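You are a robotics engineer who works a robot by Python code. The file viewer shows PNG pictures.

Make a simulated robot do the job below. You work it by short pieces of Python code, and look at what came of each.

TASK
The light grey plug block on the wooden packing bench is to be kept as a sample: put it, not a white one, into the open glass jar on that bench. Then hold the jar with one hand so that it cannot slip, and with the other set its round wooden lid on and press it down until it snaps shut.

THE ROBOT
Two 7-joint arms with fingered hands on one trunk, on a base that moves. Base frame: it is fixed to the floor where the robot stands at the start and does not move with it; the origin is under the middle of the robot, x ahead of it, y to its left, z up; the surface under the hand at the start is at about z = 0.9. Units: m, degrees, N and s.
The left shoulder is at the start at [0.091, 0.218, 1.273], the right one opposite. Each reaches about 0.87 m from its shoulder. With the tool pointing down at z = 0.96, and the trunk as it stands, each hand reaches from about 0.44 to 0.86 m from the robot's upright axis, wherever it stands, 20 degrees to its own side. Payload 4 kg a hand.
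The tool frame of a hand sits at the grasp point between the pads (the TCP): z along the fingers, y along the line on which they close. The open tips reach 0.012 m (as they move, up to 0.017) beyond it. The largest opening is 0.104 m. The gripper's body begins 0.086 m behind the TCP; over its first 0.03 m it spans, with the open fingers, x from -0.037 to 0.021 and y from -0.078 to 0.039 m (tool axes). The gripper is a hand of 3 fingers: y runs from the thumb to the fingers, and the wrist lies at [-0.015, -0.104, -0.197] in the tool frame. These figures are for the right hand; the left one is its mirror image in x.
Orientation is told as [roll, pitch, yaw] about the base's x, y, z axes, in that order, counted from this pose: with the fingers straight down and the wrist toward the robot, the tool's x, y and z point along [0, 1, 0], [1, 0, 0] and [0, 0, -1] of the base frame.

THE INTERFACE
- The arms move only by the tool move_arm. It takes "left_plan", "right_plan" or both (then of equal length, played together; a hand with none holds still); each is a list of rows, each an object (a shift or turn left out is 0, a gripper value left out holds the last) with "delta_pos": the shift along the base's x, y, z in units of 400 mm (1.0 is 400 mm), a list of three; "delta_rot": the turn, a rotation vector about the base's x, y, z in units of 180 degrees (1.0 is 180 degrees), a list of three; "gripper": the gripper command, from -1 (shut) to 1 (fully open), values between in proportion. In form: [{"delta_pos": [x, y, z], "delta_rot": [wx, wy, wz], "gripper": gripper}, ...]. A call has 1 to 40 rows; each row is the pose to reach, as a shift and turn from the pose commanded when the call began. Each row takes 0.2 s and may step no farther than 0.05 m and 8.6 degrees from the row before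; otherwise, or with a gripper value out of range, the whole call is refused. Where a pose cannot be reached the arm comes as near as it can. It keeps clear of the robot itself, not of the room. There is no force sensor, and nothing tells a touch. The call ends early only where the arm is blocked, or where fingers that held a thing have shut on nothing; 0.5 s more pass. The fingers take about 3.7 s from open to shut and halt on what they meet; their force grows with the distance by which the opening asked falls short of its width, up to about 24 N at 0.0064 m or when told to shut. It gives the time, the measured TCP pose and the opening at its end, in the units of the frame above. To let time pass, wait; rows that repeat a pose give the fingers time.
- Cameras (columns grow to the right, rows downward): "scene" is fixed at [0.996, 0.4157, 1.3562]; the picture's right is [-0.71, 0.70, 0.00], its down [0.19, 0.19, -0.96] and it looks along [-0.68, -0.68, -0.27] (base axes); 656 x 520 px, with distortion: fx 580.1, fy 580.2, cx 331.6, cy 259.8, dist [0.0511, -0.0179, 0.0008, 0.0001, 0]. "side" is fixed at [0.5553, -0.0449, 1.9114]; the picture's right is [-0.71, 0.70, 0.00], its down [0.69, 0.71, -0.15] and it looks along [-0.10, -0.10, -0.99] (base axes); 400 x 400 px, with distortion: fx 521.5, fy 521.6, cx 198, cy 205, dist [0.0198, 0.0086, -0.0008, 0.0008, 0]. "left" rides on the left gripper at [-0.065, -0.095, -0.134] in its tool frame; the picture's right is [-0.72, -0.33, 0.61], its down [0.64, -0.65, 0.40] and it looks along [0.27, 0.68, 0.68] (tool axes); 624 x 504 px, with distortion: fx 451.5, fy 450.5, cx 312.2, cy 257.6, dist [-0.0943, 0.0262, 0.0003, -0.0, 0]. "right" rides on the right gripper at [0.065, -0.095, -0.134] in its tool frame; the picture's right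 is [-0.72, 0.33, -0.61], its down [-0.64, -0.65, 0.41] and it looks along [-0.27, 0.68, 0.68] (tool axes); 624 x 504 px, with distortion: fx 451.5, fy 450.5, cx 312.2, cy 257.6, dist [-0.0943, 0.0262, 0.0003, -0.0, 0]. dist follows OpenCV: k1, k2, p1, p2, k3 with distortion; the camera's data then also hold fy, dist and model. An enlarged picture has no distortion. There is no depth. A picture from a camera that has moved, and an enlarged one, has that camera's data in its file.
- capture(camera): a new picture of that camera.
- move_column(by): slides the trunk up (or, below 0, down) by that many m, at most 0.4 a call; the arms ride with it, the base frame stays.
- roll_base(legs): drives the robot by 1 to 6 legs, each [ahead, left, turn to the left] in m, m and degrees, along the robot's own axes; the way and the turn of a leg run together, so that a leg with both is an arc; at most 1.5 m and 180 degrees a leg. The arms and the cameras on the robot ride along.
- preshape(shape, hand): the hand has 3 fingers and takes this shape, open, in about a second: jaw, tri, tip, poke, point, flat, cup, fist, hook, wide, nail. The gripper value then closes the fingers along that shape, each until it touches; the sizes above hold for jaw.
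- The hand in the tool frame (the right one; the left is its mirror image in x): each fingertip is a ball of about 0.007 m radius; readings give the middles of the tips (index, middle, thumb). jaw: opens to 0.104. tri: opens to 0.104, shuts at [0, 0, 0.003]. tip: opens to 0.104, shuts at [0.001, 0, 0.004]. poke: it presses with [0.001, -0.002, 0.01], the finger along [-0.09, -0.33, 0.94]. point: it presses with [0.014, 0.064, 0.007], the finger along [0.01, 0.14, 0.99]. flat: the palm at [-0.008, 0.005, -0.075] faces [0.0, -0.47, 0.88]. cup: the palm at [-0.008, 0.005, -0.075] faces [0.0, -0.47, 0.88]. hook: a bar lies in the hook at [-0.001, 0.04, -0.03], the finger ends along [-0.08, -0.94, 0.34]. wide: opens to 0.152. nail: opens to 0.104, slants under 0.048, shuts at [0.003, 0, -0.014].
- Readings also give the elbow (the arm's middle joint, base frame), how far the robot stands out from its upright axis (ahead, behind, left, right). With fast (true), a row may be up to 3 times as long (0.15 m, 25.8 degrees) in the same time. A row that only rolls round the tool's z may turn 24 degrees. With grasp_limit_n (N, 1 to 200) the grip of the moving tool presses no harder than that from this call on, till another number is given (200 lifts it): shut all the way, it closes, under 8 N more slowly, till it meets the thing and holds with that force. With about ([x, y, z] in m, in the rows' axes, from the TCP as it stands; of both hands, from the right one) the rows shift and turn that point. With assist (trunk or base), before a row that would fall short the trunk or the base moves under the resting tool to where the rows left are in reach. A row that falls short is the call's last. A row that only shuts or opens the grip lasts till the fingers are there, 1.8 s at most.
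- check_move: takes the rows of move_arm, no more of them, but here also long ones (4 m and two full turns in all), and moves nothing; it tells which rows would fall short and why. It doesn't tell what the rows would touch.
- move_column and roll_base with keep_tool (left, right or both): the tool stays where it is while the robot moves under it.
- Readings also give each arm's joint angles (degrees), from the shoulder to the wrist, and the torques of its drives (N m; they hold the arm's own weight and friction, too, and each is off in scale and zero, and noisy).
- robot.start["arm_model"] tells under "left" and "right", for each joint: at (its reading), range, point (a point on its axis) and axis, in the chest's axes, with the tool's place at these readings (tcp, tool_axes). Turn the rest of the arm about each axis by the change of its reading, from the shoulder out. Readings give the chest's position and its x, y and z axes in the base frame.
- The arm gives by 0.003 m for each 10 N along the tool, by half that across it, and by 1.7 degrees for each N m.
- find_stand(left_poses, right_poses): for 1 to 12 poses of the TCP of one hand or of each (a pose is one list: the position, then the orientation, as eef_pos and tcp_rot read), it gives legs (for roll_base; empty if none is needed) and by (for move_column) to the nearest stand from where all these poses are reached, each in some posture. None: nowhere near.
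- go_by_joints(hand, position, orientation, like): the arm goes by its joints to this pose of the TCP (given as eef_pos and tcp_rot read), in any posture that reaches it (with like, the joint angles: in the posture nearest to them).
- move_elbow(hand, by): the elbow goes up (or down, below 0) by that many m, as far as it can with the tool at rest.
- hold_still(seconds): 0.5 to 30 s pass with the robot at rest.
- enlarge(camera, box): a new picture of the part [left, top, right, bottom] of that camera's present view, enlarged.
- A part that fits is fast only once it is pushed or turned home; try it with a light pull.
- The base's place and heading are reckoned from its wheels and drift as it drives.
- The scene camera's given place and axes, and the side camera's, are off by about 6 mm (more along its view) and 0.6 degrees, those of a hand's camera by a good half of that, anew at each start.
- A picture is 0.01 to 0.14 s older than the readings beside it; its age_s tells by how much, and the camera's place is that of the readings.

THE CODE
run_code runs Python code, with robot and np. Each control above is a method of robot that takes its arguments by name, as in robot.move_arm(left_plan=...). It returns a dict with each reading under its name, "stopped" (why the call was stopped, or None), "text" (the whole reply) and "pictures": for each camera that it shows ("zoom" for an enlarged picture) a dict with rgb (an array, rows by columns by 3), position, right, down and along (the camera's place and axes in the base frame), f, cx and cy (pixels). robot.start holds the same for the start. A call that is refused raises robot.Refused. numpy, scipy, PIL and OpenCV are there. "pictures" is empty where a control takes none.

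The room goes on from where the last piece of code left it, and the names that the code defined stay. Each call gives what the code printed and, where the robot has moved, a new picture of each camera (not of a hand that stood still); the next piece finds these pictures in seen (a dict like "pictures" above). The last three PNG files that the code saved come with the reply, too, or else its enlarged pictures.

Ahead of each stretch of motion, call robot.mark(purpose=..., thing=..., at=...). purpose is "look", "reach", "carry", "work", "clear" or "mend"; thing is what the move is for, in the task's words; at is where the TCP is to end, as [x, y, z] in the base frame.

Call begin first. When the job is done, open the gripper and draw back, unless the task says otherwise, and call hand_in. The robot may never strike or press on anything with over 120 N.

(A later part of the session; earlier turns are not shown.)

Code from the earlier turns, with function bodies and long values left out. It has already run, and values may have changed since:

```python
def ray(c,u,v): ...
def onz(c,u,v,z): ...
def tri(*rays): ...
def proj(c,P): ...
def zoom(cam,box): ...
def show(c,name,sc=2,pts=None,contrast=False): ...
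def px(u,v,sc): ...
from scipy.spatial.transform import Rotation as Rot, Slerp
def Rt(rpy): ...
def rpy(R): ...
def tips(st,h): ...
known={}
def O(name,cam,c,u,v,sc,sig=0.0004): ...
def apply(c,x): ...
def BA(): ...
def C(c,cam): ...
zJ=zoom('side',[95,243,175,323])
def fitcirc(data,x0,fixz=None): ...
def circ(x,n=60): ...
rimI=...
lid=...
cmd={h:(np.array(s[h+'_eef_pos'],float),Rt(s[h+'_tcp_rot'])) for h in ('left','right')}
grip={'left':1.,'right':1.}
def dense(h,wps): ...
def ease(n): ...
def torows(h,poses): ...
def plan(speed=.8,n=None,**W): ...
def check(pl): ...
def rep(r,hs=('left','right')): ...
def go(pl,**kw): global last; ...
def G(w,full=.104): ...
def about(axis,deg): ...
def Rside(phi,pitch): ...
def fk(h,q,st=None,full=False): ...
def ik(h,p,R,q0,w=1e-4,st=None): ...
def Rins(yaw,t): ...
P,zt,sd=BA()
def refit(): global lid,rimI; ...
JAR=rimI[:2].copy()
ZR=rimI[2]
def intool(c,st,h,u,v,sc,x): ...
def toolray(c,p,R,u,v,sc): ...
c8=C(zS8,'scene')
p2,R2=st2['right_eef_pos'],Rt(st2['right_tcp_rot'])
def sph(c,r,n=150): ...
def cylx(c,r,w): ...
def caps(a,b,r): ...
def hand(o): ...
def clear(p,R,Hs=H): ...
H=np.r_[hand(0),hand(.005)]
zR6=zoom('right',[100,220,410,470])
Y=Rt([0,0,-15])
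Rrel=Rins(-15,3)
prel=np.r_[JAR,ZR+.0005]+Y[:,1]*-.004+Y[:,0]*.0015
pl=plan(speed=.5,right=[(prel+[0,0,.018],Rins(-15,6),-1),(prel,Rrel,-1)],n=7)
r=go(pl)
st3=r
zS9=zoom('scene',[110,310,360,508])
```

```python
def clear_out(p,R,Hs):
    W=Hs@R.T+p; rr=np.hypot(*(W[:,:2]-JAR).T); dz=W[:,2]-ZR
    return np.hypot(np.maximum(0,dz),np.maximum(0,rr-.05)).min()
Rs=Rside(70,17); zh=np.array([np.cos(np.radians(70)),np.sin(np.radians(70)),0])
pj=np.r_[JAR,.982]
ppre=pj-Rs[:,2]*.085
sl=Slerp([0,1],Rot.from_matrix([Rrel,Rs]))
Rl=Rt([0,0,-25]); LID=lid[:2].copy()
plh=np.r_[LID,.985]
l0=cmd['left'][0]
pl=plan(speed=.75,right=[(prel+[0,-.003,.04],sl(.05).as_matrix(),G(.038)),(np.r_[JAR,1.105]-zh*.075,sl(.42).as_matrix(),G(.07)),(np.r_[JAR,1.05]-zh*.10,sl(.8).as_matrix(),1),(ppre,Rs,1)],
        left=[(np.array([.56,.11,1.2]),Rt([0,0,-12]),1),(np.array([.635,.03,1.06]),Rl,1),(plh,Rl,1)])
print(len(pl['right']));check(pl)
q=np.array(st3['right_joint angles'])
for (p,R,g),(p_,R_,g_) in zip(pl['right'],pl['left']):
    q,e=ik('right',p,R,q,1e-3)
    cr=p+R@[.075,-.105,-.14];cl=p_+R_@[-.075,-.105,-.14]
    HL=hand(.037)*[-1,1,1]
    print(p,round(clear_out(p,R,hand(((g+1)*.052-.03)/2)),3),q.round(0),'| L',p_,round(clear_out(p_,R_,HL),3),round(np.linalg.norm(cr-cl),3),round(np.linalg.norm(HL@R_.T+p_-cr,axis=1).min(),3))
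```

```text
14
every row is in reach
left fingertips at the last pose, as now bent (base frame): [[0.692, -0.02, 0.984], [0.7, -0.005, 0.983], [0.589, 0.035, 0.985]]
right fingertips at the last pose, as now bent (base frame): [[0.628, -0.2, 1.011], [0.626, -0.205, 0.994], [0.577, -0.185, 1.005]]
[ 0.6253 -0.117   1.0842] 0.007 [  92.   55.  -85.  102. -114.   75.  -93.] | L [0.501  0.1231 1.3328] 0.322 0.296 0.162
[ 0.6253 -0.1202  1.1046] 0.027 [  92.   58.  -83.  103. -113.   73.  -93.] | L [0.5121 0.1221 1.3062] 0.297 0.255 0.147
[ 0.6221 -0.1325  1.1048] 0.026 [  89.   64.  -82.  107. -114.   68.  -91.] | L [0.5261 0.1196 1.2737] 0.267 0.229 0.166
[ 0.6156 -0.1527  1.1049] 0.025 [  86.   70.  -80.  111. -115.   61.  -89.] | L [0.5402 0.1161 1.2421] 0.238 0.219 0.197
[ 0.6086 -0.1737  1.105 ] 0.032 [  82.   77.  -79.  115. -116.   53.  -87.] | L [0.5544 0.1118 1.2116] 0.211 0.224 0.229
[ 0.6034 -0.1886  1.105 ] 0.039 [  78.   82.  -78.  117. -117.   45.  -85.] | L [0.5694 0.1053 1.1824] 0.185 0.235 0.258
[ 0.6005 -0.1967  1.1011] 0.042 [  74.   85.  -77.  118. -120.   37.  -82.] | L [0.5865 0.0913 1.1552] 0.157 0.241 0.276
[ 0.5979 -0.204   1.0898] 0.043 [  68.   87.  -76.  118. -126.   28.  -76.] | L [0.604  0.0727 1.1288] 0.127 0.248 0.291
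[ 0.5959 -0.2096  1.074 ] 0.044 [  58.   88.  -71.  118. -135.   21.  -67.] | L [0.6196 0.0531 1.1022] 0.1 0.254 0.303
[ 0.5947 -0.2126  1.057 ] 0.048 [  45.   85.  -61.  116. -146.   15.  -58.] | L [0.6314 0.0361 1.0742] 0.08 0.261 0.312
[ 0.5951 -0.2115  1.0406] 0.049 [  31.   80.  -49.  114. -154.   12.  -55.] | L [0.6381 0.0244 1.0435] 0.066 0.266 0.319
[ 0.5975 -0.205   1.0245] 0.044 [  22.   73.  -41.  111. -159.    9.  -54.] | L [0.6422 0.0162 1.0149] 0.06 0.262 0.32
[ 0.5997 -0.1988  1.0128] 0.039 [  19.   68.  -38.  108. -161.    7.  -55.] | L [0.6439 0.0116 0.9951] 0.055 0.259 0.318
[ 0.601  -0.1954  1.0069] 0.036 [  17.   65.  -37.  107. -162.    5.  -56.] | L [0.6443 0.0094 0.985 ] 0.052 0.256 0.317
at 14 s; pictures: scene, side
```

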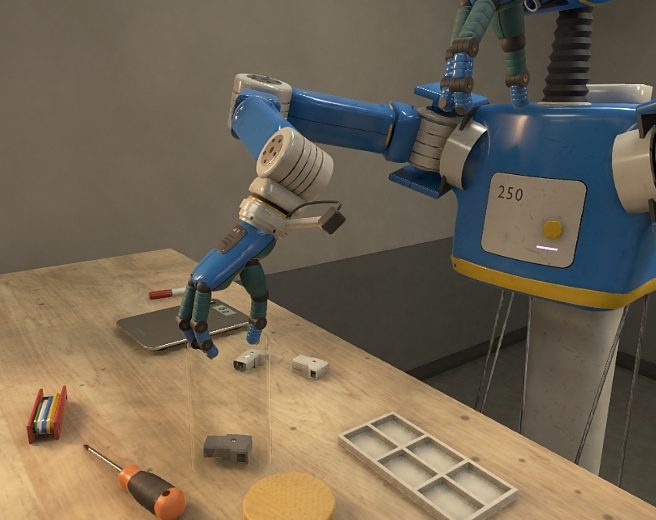

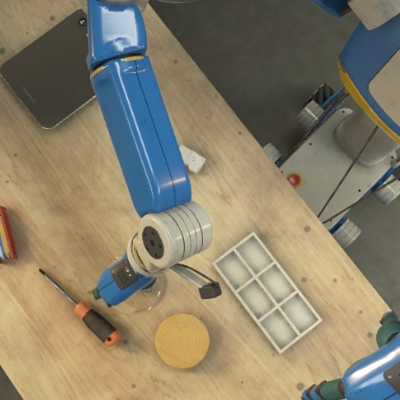

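```python
robot.mark(purpose='reach',thing='glass jar (right hand) and round wooden lid (left hand)',at=pj.tolist())
r=go(pl)
if not r['stopped']:
    r=robot.preshape(shape='wide',hand='right'); r=robot.preshape(shape='wide',hand='left'); rep(r); st4=r
```

```text
t 17.6 stopped None
right [0.6024, -0.1963, 1.0056] [73.0, 0.0, -20.2] cmd [ 0.601  -0.1954  1.0069] [ 73.   0. -20.] gap 0.103 [[0.0065, 0.0558, 0.004], [-0.0102, 0.0596, 0.0043], [0.0, -0.0599, 0.002]] 
  q [16.4, 64.7, -35.4, 107.6, -158.5, 6.2, -59.6] tau [6.58, 10.22, 8.22, 3.95, -0.22, -0.94, -0.07] elbow [0.1642, -0.4986, 1.116]
left [0.6416, 0.0102, 0.988] [0.0, -0.1, -24.8] cmd [0.6443 0.0094 0.985 ] [  0.   0. -25.] gap 0.1036 [[-0.0059, 0.0581, 0.0029], [0.0113, 0.0584, 0.0038], [0.0007, -0.0585, 0.0021]] 
  q [69.3, 39.6, -67.2, 91.2, 52.9, -60.8, 45.6] tau [18.64, 4.39, 7.56, 2.88, -0.28, 0.4, -0.2] elbow [0.383, 0.3408, 1.2009]
chest [0.0026, -0.0012, 1.2505]
t 19.4 stopped None
left [0.6418, 0.01, 0.9878] [0.0, -0.1, -24.8] cmd [0.6443 0.0094 0.985 ] [  0.   0. -25.] gap 0.1509 [[-0.0062, 0.0817, -0.0141], [0.0108, 0.0823, -0.0127], [0.0006, -0.0827, -0.0147]] 
  q [69.3, 39.6, -67.2, 91.1, 52.9, -60.8, 45.6] tau [19.0, 4.71, 7.55, 2.98, -0.39, 0.48, -0.22] elbow [0.383, 0.3408, 1.2009]
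right [0.6025, -0.1964, 1.0055] [73.0, 0.1, -20.2] cmd [ 0.601  -0.1954  1.0069] [ 73.   0. -20.] gap 0.152 [[0.0058, 0.0816, -0.0143], [-0.0102, 0.083, -0.0125], [-0.0008, -0.0844, -0.0154]] 
  q [16.4, 64.7, -35.4, 107.6, -158.5, 6.2, -59.6] tau [6.37, 10.7, 8.34, 4.28, -0.21, -1.01, -0.07] elbow [0.1642, -0.4986, 1.116]
chest [0.0027, -0.0013, 1.2505]
at 19 s; pictures: scene, right, left, side
```

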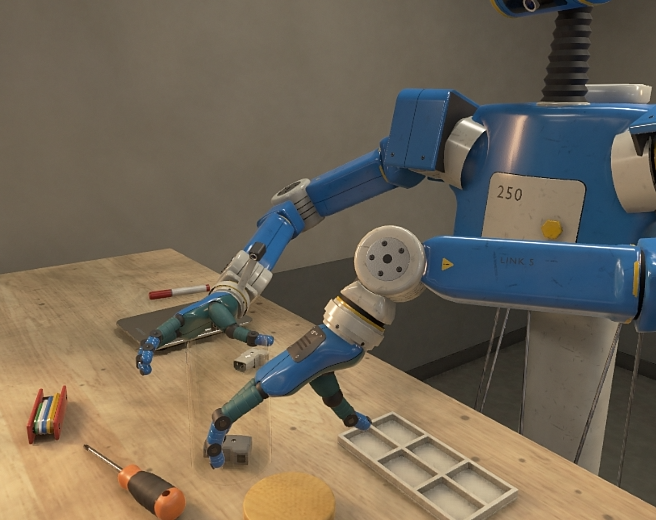

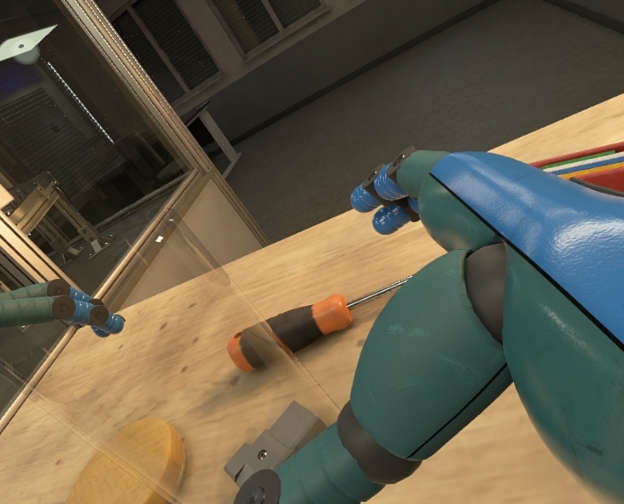

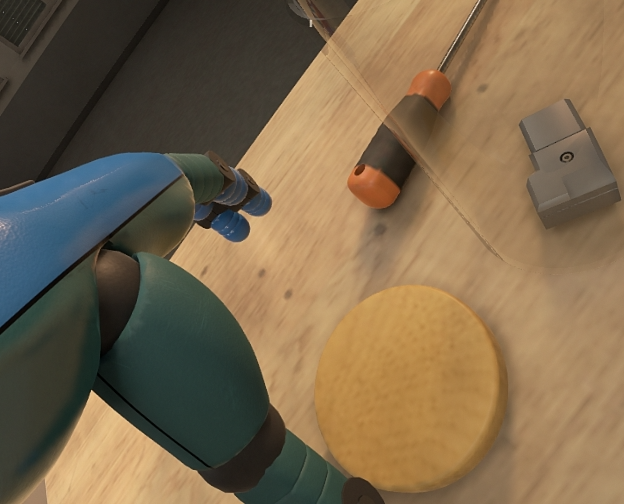

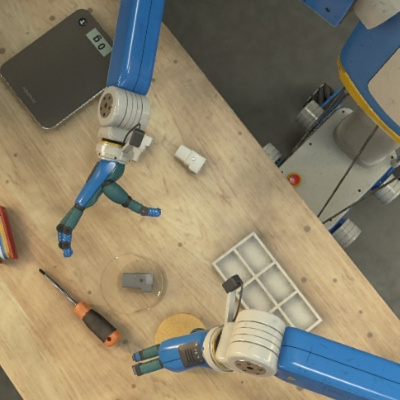

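```python
zJb=zoom('side',[95,243,175,323]);show(C(zJb,'side'),'a.png',2,circ(rimI),contrast=3)
zR7=zoom('right',[60,395,195,504]);show(C(zR7,'right'),'b.png',1.5,np.r_[circ(lid),circ(lid-[0,0,.014,0]),circ(lid-[0,0,.0234,.003])])
zL6=zoom('left',[270,270,560,504]);show(C(zL6,'left'),'c.png',1.5,np.r_[circ(lid),circ(lid-[0,0,.014,0])])
```

```text
at 19 s; pictures: a.png, b.png, c.png
```

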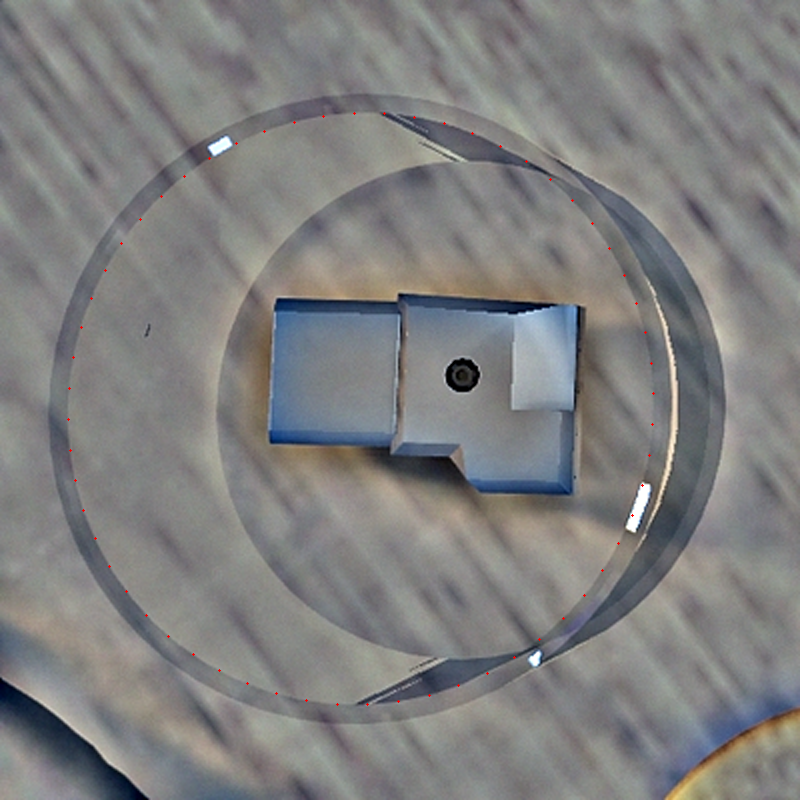

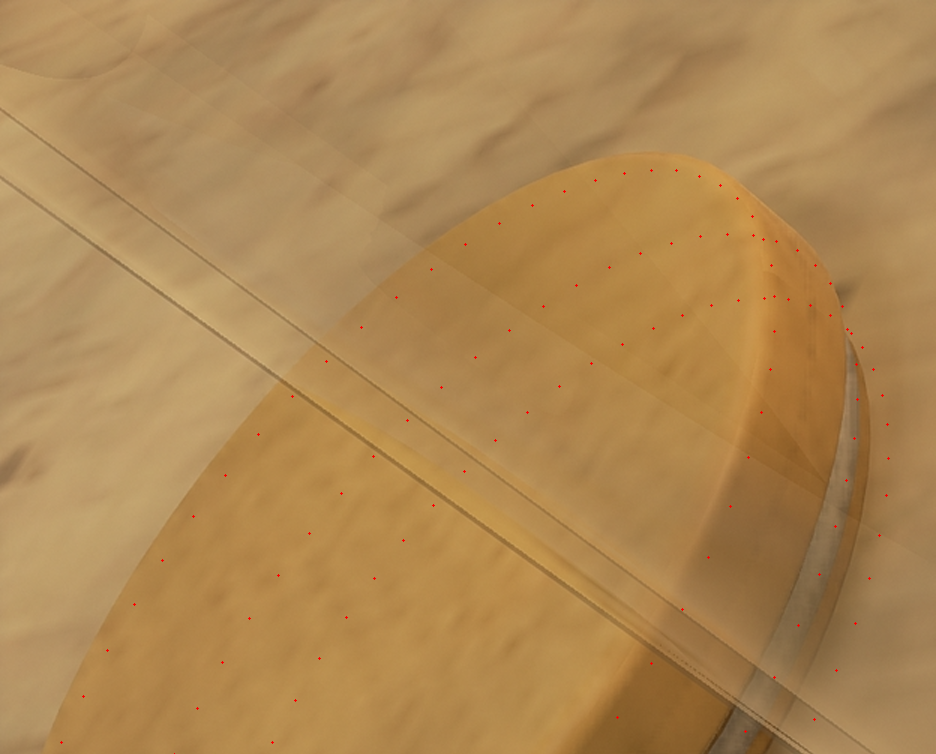

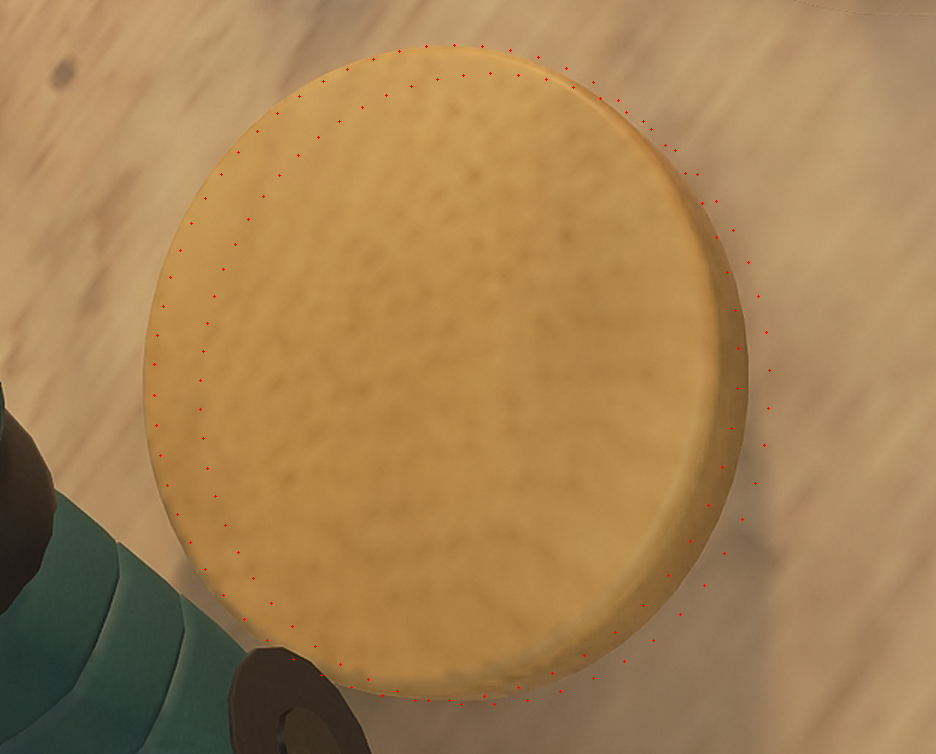

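```python
grip['left']=grip['right']=1.
cmd['right']=(np.array(st4['right_eef_pos'])*.7+cmd['right'][0]*.3,cmd['right'][1])
cmd['left']=(np.array(st4['left_eef_pos']),cmd['left'][1])
pj=np.r_[JAR,.982]+zh*.002
robot.mark(purpose='reach',thing='glass jar',at=pj.tolist())
pl=plan(speed=.45,right=[(pj,Rs,G(.125,.152))])
pl['right']+=[(pj,Rs,-1)]
r=go(pl,grasp_limit_n=16); st5=r
zJc=zoom('side',[85,233,185,333]);show(C(zJc,'side'),'a.png',2,circ(rimI),contrast=3)
```

```text
t 23.1 stopped None
right [0.6291, -0.1176, 0.9831] [73.0, 0.0, -20.2] cmd [ 0.6295 -0.1171  0.982 ] [ 73.  -0. -20.] gap 0.0922 [[0.006, 0.0572, 0.0031], [-0.0102, 0.05, 0.0044], [-0.0003, -0.0603, 0.0011]] 
  q [17.6, 44.4, -30.8, 102.5, -147.5, 16.9, -85.6] tau [6.79, 7.0, 6.57, 6.54, -0.17, -1.38, -0.1] elbow [0.1874, -0.4287, 1.0342]
chest [0.0027, -0.0011, 1.2504]
at 23 s; pictures: scene, right, side, a.png
```

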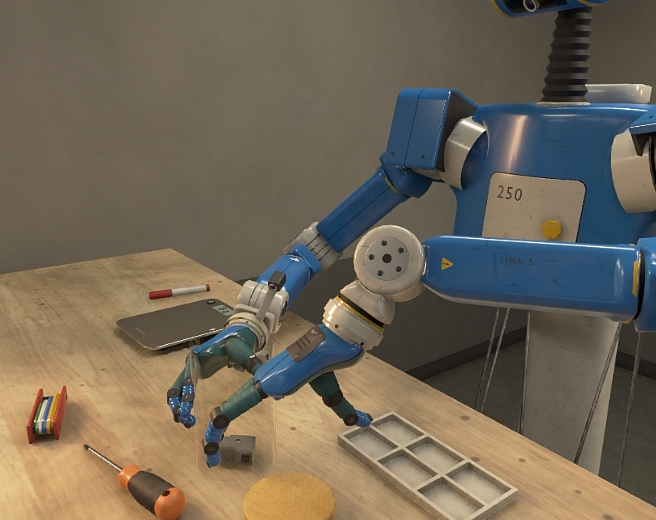

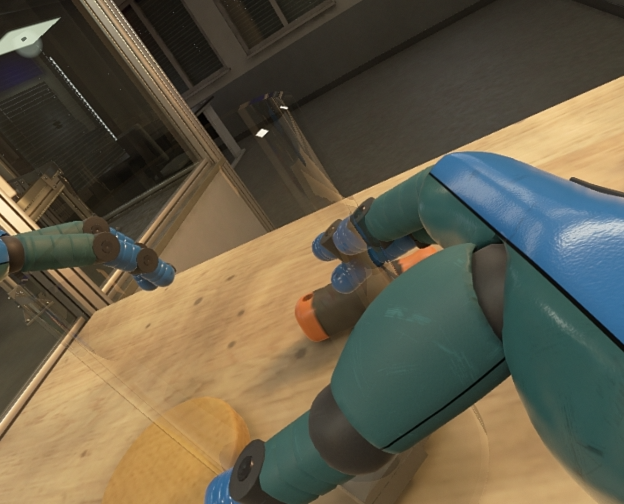

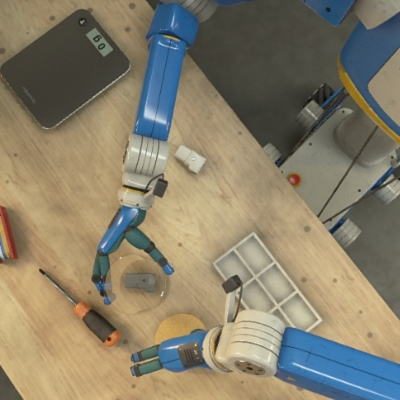

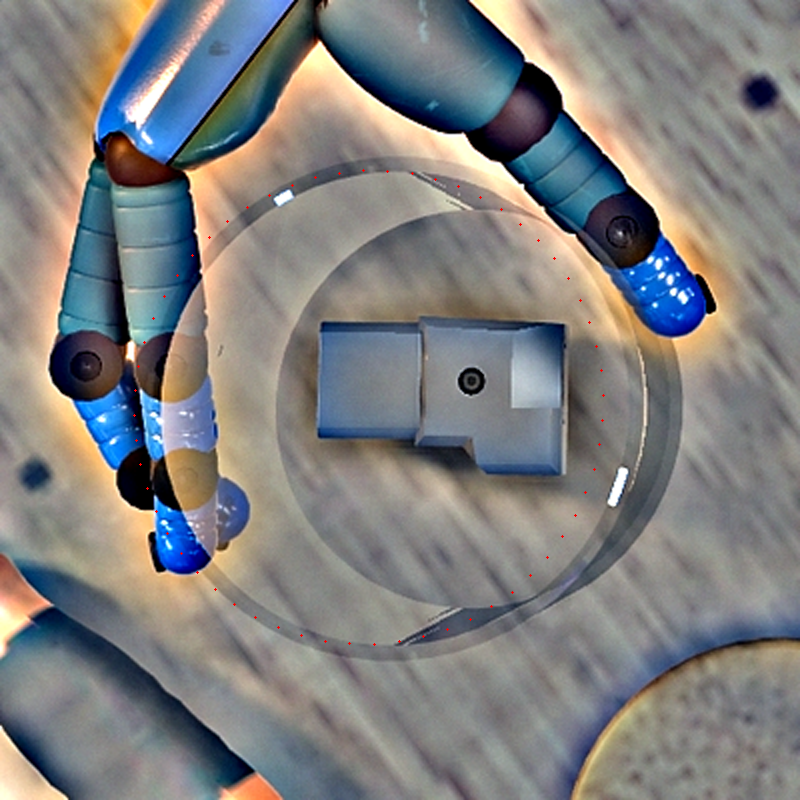

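```python
cJ=C(zJc,'side')
print(fitcirc([(cJ,2,[(161,408),(629,408),(395,172),(395,645)])],[.63,-.11,ZR,.047],fixz=ZR))
print(fitcirc([(cJ,2,[(277,408),(473,208),(473,607),(669,408)])],[.63,-.11,.9045,.047],fixz=.9045))
print(fitcirc([(C(zJ,'side'),2,[(217,410),(465,161),(465,660),(709,410)])],[.63,-.11,.9045,.047],fixz=.9045))
rim2,_=fitcirc([(cJ,2,[(161,408),(629,408),(395,172),(395,645)])],[.63,-.11,ZR,.047],fixz=ZR)
zC2=zoom('scene',[170,310,300,413]);show(C(zC2,'scene'),'a.png',1.5,circ(rim2),contrast=3)
zJ3=zoom('scene',[170,405,300,508]);show(C(zJ3,'scene'),'b.png',1.5,circ(rim2-[0,0,.1596,0]),contrast=3)
cR=robot.capture(camera='right')['pictures']['right'];show(C(cR,'right'),'c.png',2,circ(rim2),contrast=3)
print(tips(st5,'right'), np.hypot(*(tips(st5,'right')[:,:2]-rim2[:2]).T))
```

```text
(array([ 0.6252, -0.115 ,  1.0641,  0.0469]), np.float64(2.2869348218490515e-06))
(array([ 0.6248, -0.1156,  0.9045,  0.0468]), np.float64(0.00016276175855309966))
(array([ 0.6288, -0.1191,  0.9045,  0.047 ]), np.float64(7.904814413533384e-05))
[[ 0.6844 -0.1329  0.9879]
 [ 0.6764 -0.1337  0.9721]
 [ 0.5728 -0.0959  0.9825]] [0.0619 0.0546 0.0557]
at 23 s; pictures: a.png, b.png, c.png
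```

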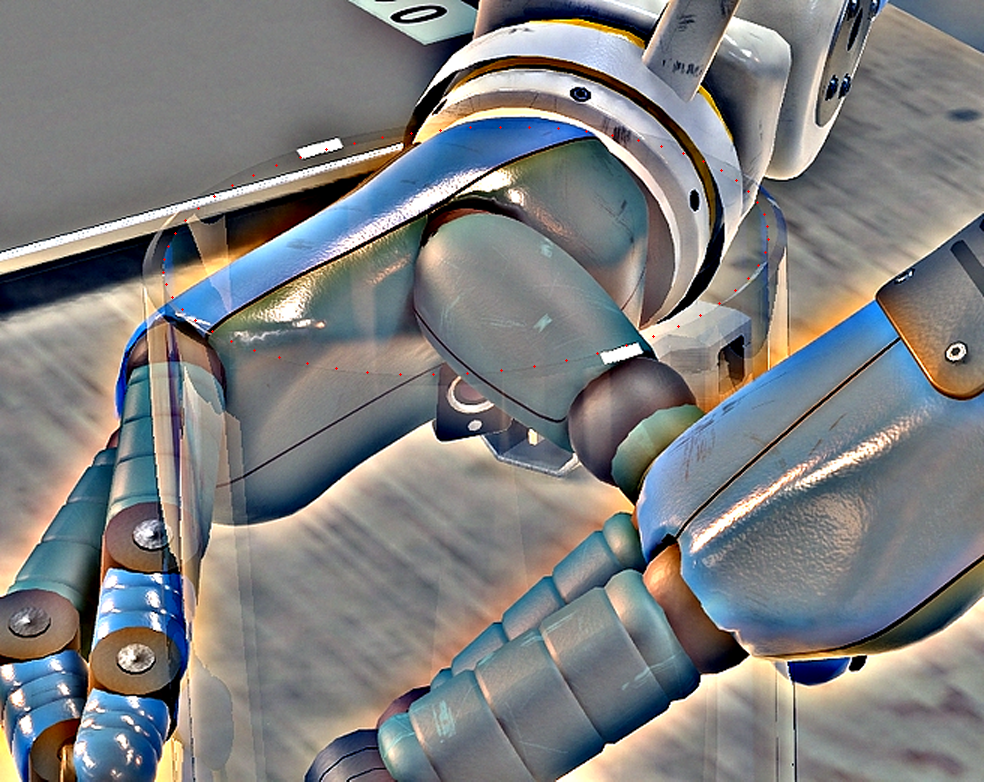

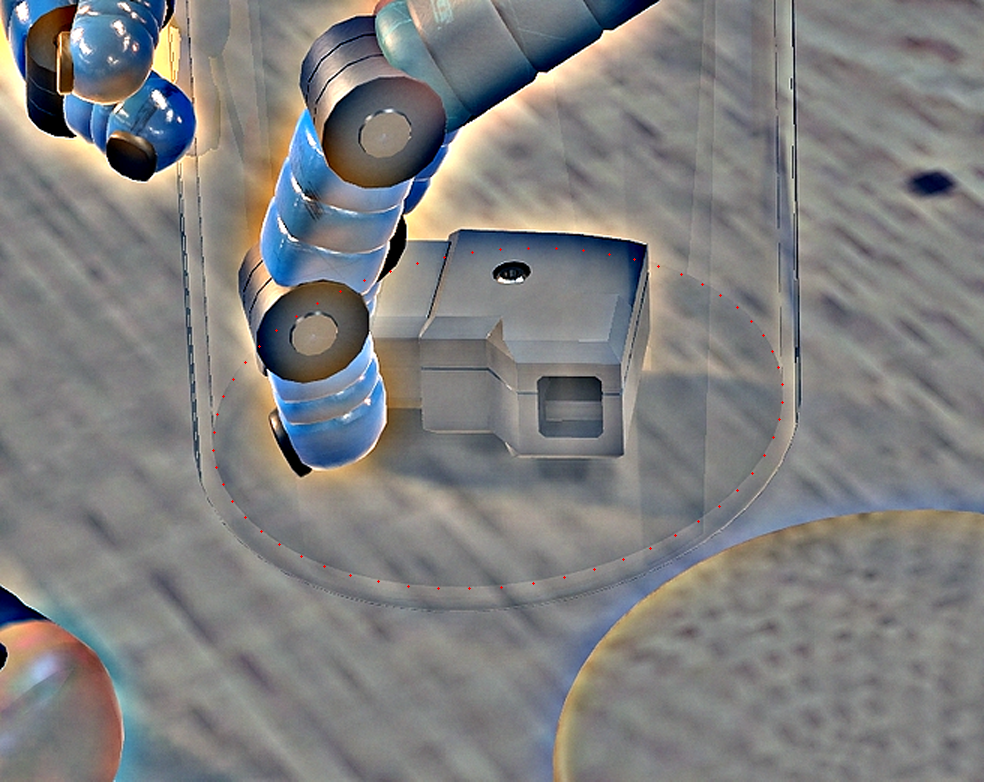

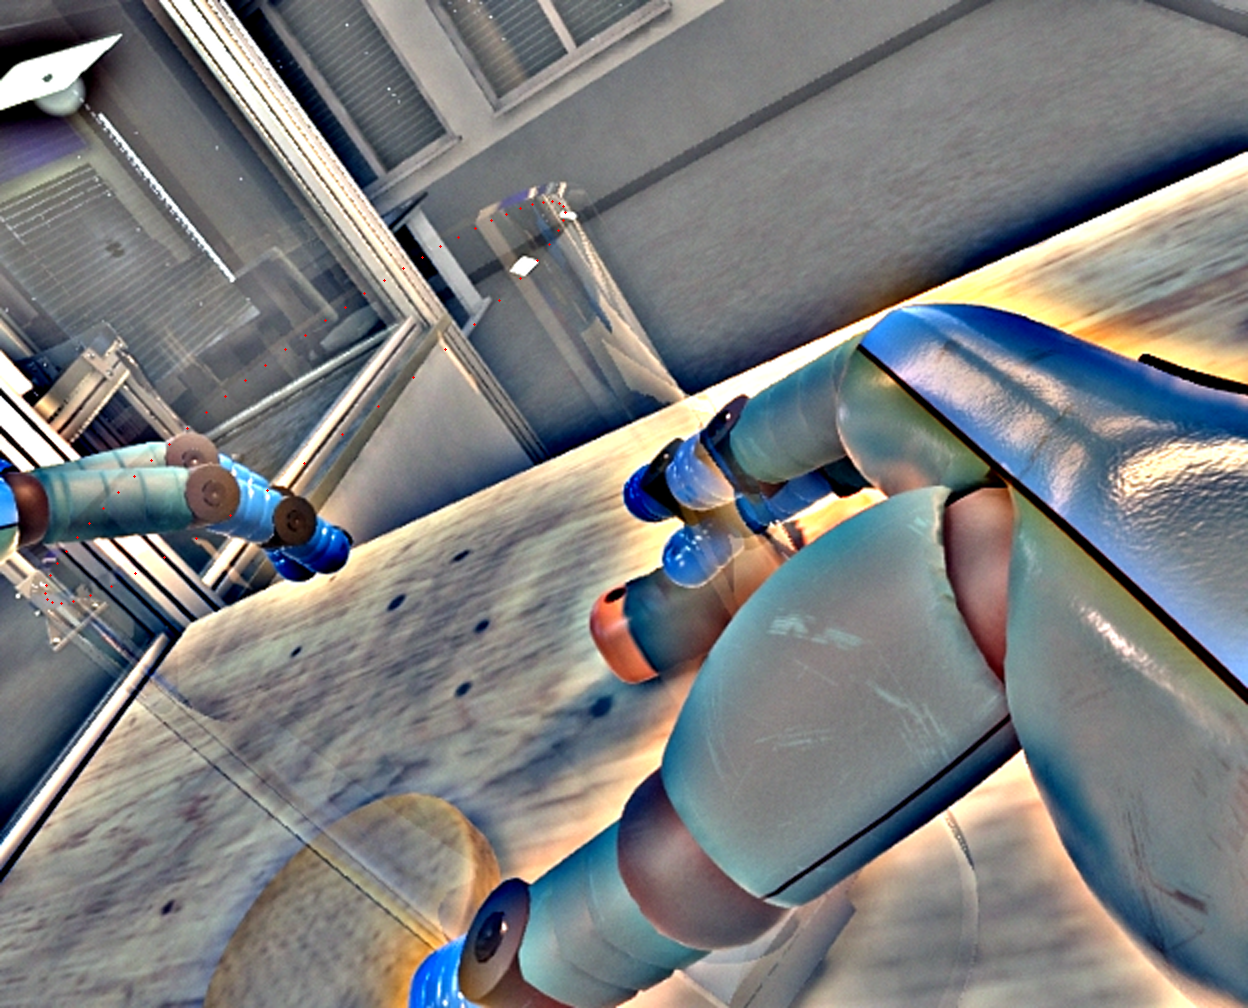

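```python
zL7=zoom('left',[314,50,624,300]);show(C(zL7,'left'),'a.png',1.5,np.array(list(P.values())))
zD6=zoom('side',[115,320,195,400]);show(C(zD6,'side'),'b.png',2,tips(st5,'left'))
zS10=zoom('scene',[190,350,390,508]);show(C(zS10,'scene'),'c.png',1.5,tips(st5,'left'))
print(proj(C(zD6,'side'),tips(st5,'left'))*2+.5, proj(C(zS10,'scene'),tips(st5,'left'))*1.5+.25)
print({k:(proj(C(zL7,'left'),P[k])[0]*1.5+.25).round(0).tolist() for k in ('hole','k1','k2')})
```

```text
[[ 194.6863  384.7674]
 [ 227.3804  482.8684]
 [1136.7795   78.1469]] [[100.1458 497.0532]
 [114.2766 540.2866]
 [854.0157 357.2762]]
{'hole': [139.0, 381.0], 'k1': [197.0, 552.0], 'k2': [500.0, 136.0]}
at 23 s; pictures: a.png, b.png, c.png
```

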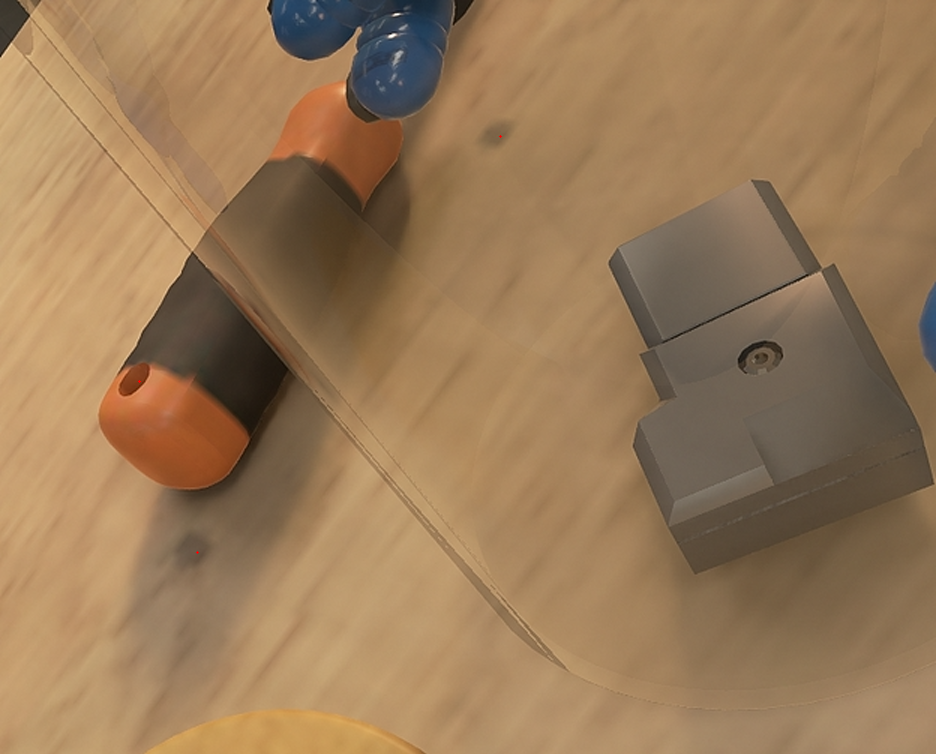

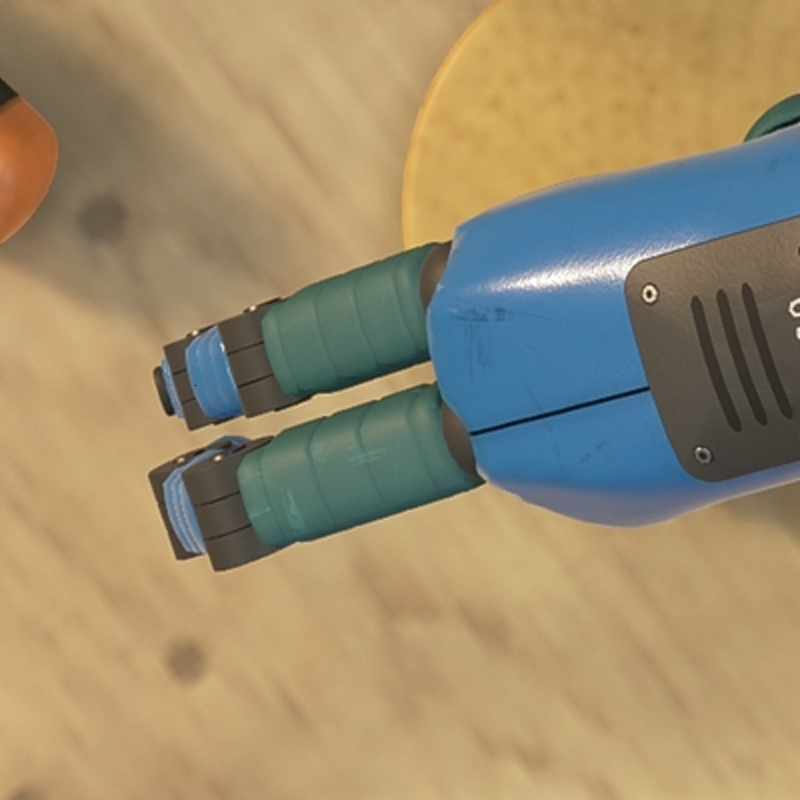

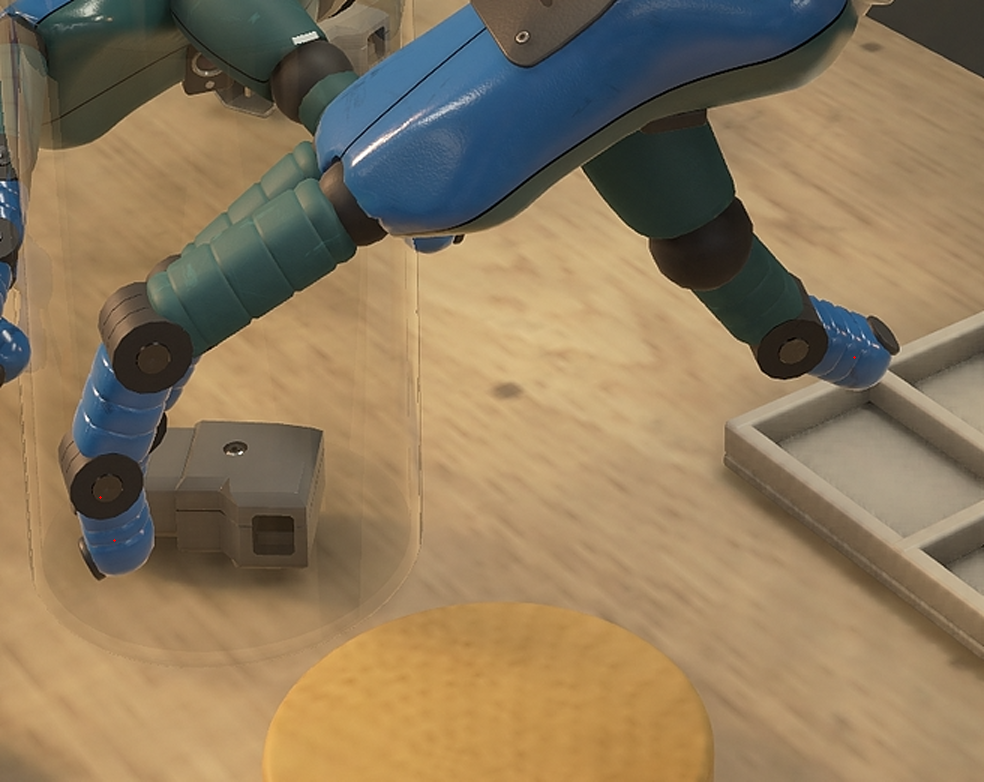

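```python
for n,cam,c,u,v,sc in [('hole','left',zL7,134,380,1.5),('k1','left',zL7,190,550,1.5),('k2','left',zL7,497,133,1.5),('screwG2','left',zL7,760,358,1.5),('screwG2','scene',zJ3,511,272,1.5),('screwG2','side',zJc,471,381,2)]: O(n,cam,c,u,v,sc,.0005)
for i,p in enumerate(tips(st5,'left')): known['l5t%d'%i]=p
O('l5t1','scene',zS10,119,541,1.5,.001);O('l5t2','scene',zS10,860,357,1.5,.001);O('l5t0','side',zD6,203,378,2,.001)
P,zt,sd=BA();refit()
rim2,_=fitcirc([(C(zJc,'side'),2,[(161,408),(629,408),(395,172),(395,645)])],[.63,-.11,rimI[2],.047],fixz=rimI[2]);print(rim2)
print(fitcirc([(C(zL6,'left'),1.5,[(143,380),(455,46),(225,160),(190,550)])],lid,fixz=lid[2]))
LID=lid[:2].copy()
pl_=np.r_[LID,.9212]-Rl[:,0]*.001
print(pl_, st5['left_eef_pos'],cmd['left'][0])
assert np.linalg.norm(LID-[.6443,.0094])<.002 and abs(zt-.9)<.001
robot.mark(purpose='reach',thing='round wooden lid',at=pl_.tolist())
pl=plan(speed=.4,left=[(pl_,Rl,G(.122,.152))])
pl['left']+=[(pl_,Rl,-1)]
r=go(pl,grasp_limit_n=200); st6=r; rep(r,['right'])
zS11=zoom('scene',[215,401,365,520]);show(C(zS11,'scene'),'a.png',1.5,circ(lid))
zR8=zoom('right',[90,350,280,504]);show(zR8,'b.png',1.5)
```

```text
scene [ 0.0011  0.0038 -0.0013] [-0.4134  0.5407 -0.5215]
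side [0.0004 0.0015 0.0009] [0.3739 0.1704 0.1158]
left [ 0.0016 -0.0009  0.0025] [ 0.2338 -0.1321 -0.0718]
right [ 0.0009 -0.0001 -0.0002] [ 0.3436 -0.0978  0.181 ]
table 0.9000965559123867 0.0005558993972950602 rms 0.4534523504175989
res r1t2 scene [ 0.0015 -0.0013]
[ 0.6293 -0.119   1.0643  0.0469] 0.0001386661799484476
[0.6451 0.0094 0.9235 0.0498] 0.0003444145637580484
[ 0.6257 -0.115   1.0643  0.0469]
(array([0.6461, 0.01  , 0.9235, 0.0491]), np.float64(0.0005853994034826088))
[0.6446 0.0085 0.9212] [0.6425, 0.0102, 0.9879] [0.6418 0.01   0.9878]
t 26.5 stopped None
left [0.6445, 0.0095, 0.9218] [0.0, 0.0, -24.8] cmd [0.6446 0.0085 0.9212] [  0.   0. -25.] gap 0.094 [[-0.006, 0.0584, 0.0032], [0.0106, 0.0542, 0.004], [0.0006, -0.0531, 0.0029]] 
  q [64.3, 35.8, -69.5, 85.7, 47.4, -55.3, 45.4] tau [17.95, 3.92, 6.55, 3.64, -0.41, 0.43, -0.18] elbow [0.3746, 0.3332, 1.1639]
chest [0.0022, -0.0011, 1.2504]
t 26.5 stopped None
right [0.6289, -0.1176, 0.9831] [73.1, 0.1, -20.2] cmd [ 0.6295 -0.1171  0.982 ] [ 73.  -0. -20.] gap 0.0922 [[0.006, 0.0572, 0.0031], [-0.0103, 0.0515, 0.0046], [-0.0003, -0.0603, 0.0011]] 
  q [17.7, 44.4, -30.9, 102.5, -147.4, 16.8, -85.6] tau [7.2, 6.65, 7.06, 6.76, -0.14, -1.5, -0.06] elbow [0.1874, -0.4287, 1.0342]
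chest [0.0022, -0.0011, 1.2504]
at 26 s; pictures: scene, left, side, a.png, b.png
```

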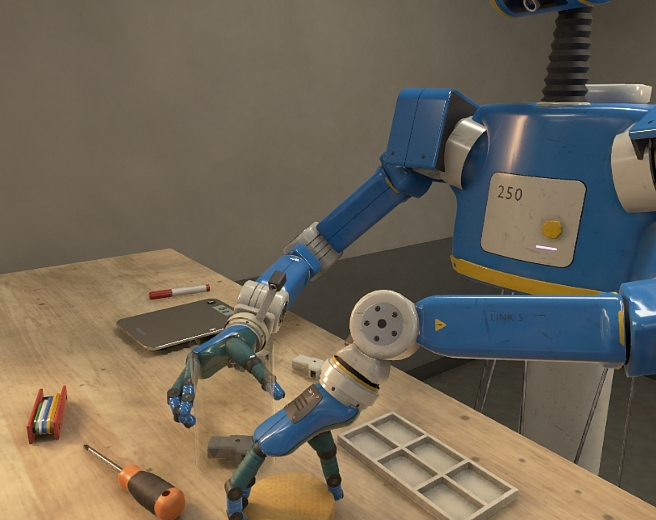

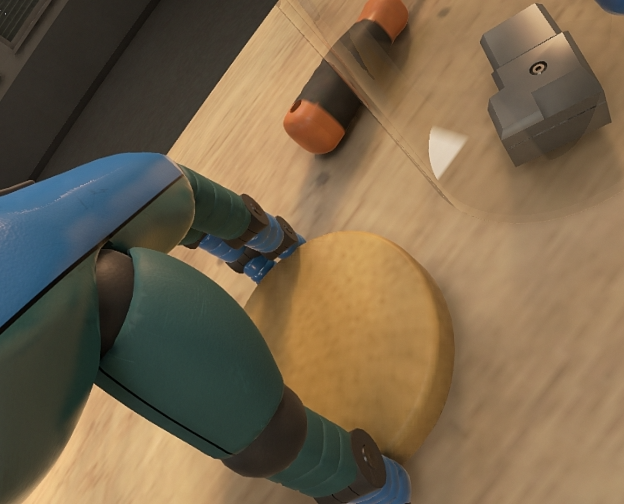

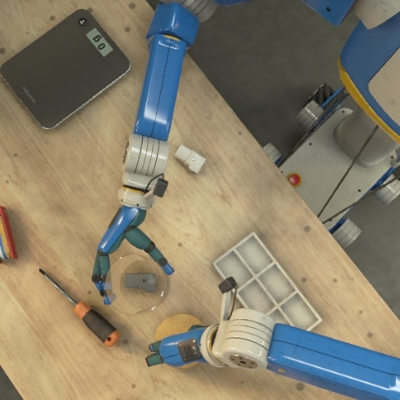

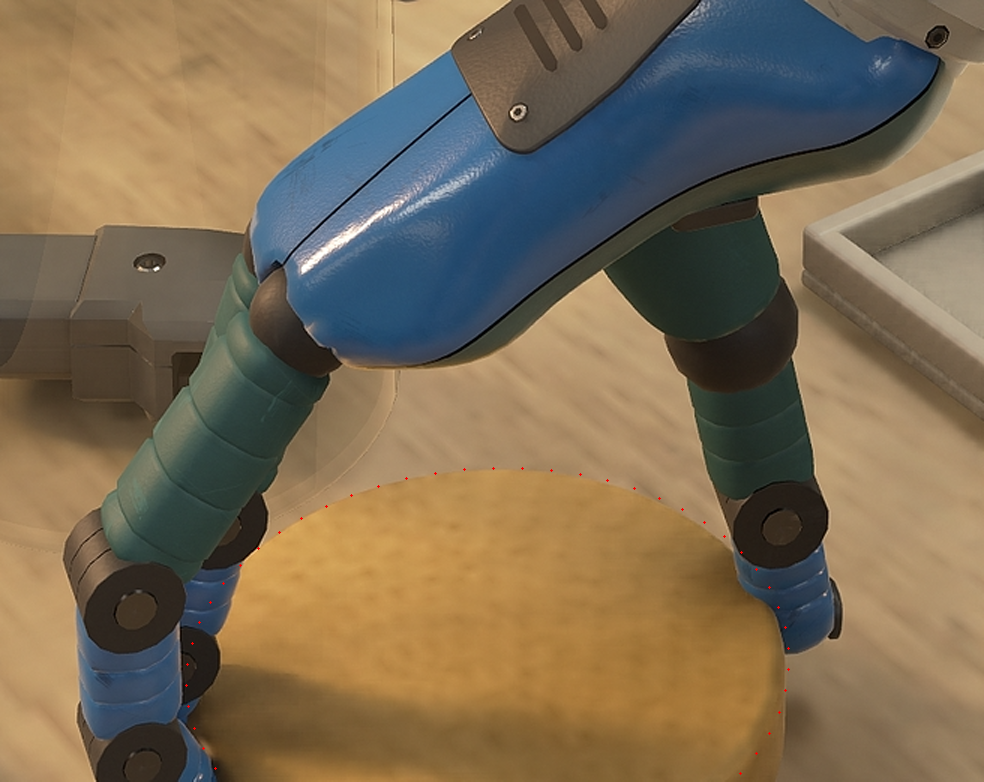

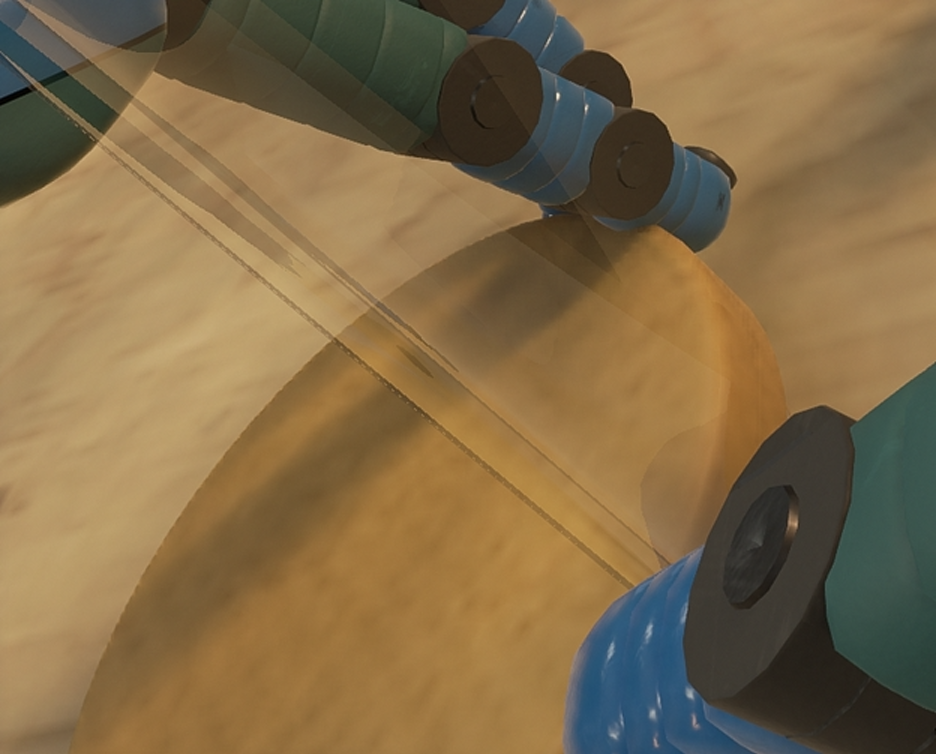

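```python
JAR=rim2[:2].copy();ZR=rim2[2]
zLg=zoom('left',[220,215,530,465])
ph=np.r_[JAR,1.096]-Rl[:,0]*.001-Rl[:,1]*.001
pl=plan(speed=.6,left=[(pl_+[0,0,.10],Rl,-1),(np.array([.642,-.003,1.095]),Rl,-1),(np.array([.634,-.06,1.113]),Rl,-1),(ph,Rl,-1)])
for p,R,g in pl['left']: print(p, round(np.hypot(*(p[:2]-JAR))-.1,3), round(p[2]-.022-ZR,3))
robot.mark(purpose='carry',thing='round wooden lid',at=ph.tolist())
r=go(pl); st7=r; rep(r,['right'])
zS12=zoom('scene',[165,275,305,386]);show(C(zS12,'scene'),'a.png',1.5)
cR=zoom('right',[0,20,360,311]);show(C(cR,'right'),'b.png',2)
zL8=zoom('left',[220,215,530,465]);show(zL8,'c.png',1.5)
```

```text
[0.6446 0.0085 0.9331] 0.025 -0.153
[0.6446 0.0085 0.9569] 0.025 -0.129
[0.6446 0.0085 0.9866] 0.025 -0.1
[0.6446 0.0085 1.0161] 0.025 -0.07
[0.6443 0.0071 1.0484] 0.024 -0.038
[0.6431 0.0021 1.0805] 0.018 -0.006
[ 0.6413 -0.0072  1.099 ] 0.009 0.013
[ 0.6374 -0.0362  1.11  ] -0.02 0.024
[ 0.6328 -0.0676  1.1127] -0.052 0.026
[ 0.6288 -0.0916  1.1075] -0.076 0.021
[ 0.6259 -0.1075  1.1005] -0.092 0.014
[ 0.6244 -0.1155  1.096 ] -0.099 0.01
t 29.4 stopped None
left [0.6254, -0.1158, 1.0966] [0.0, 0.0, -24.8] cmd [ 0.6244 -0.1155  1.096 ] [  0.   0. -25.] gap 0.0943 [[-0.0068, 0.0567, 0.0034], [0.0106, 0.0542, 0.004], [0.0006, -0.0531, 0.0029]] 
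  q [84.6, 24.7, -65.0, 82.0, 58.0, -72.1, 50.9] tau [19.58, 5.43, 7.56, 3.07, -0.45, 0.55, -0.24] elbow [0.4118, 0.2377, 1.2602]
chest [0.0038, -0.0026, 1.2551]
t 29.4 stopped None
right [0.6296, -0.1176, 0.983] [73.1, 0.1, -20.2] cmd [ 0.6295 -0.1171  0.982 ] [ 73.  -0. -20.] gap 0.0922 [[0.006, 0.0572, 0.0031], [-0.0103, 0.0515, 0.0046], [-0.0003, -0.0615, 0.0009]] 
  q [17.5, 44.1, -31.0, 102.1, -147.7, 16.6, -85.7] tau [6.6, 7.51, 6.8, 6.76, -0.27, -1.21, -0.13] elbow [0.188, -0.4301, 1.0357]
chest [0.0038, -0.0026, 1.2551]
at 29 s; pictures: scene, left, side, a.png, b.png, c.png
```

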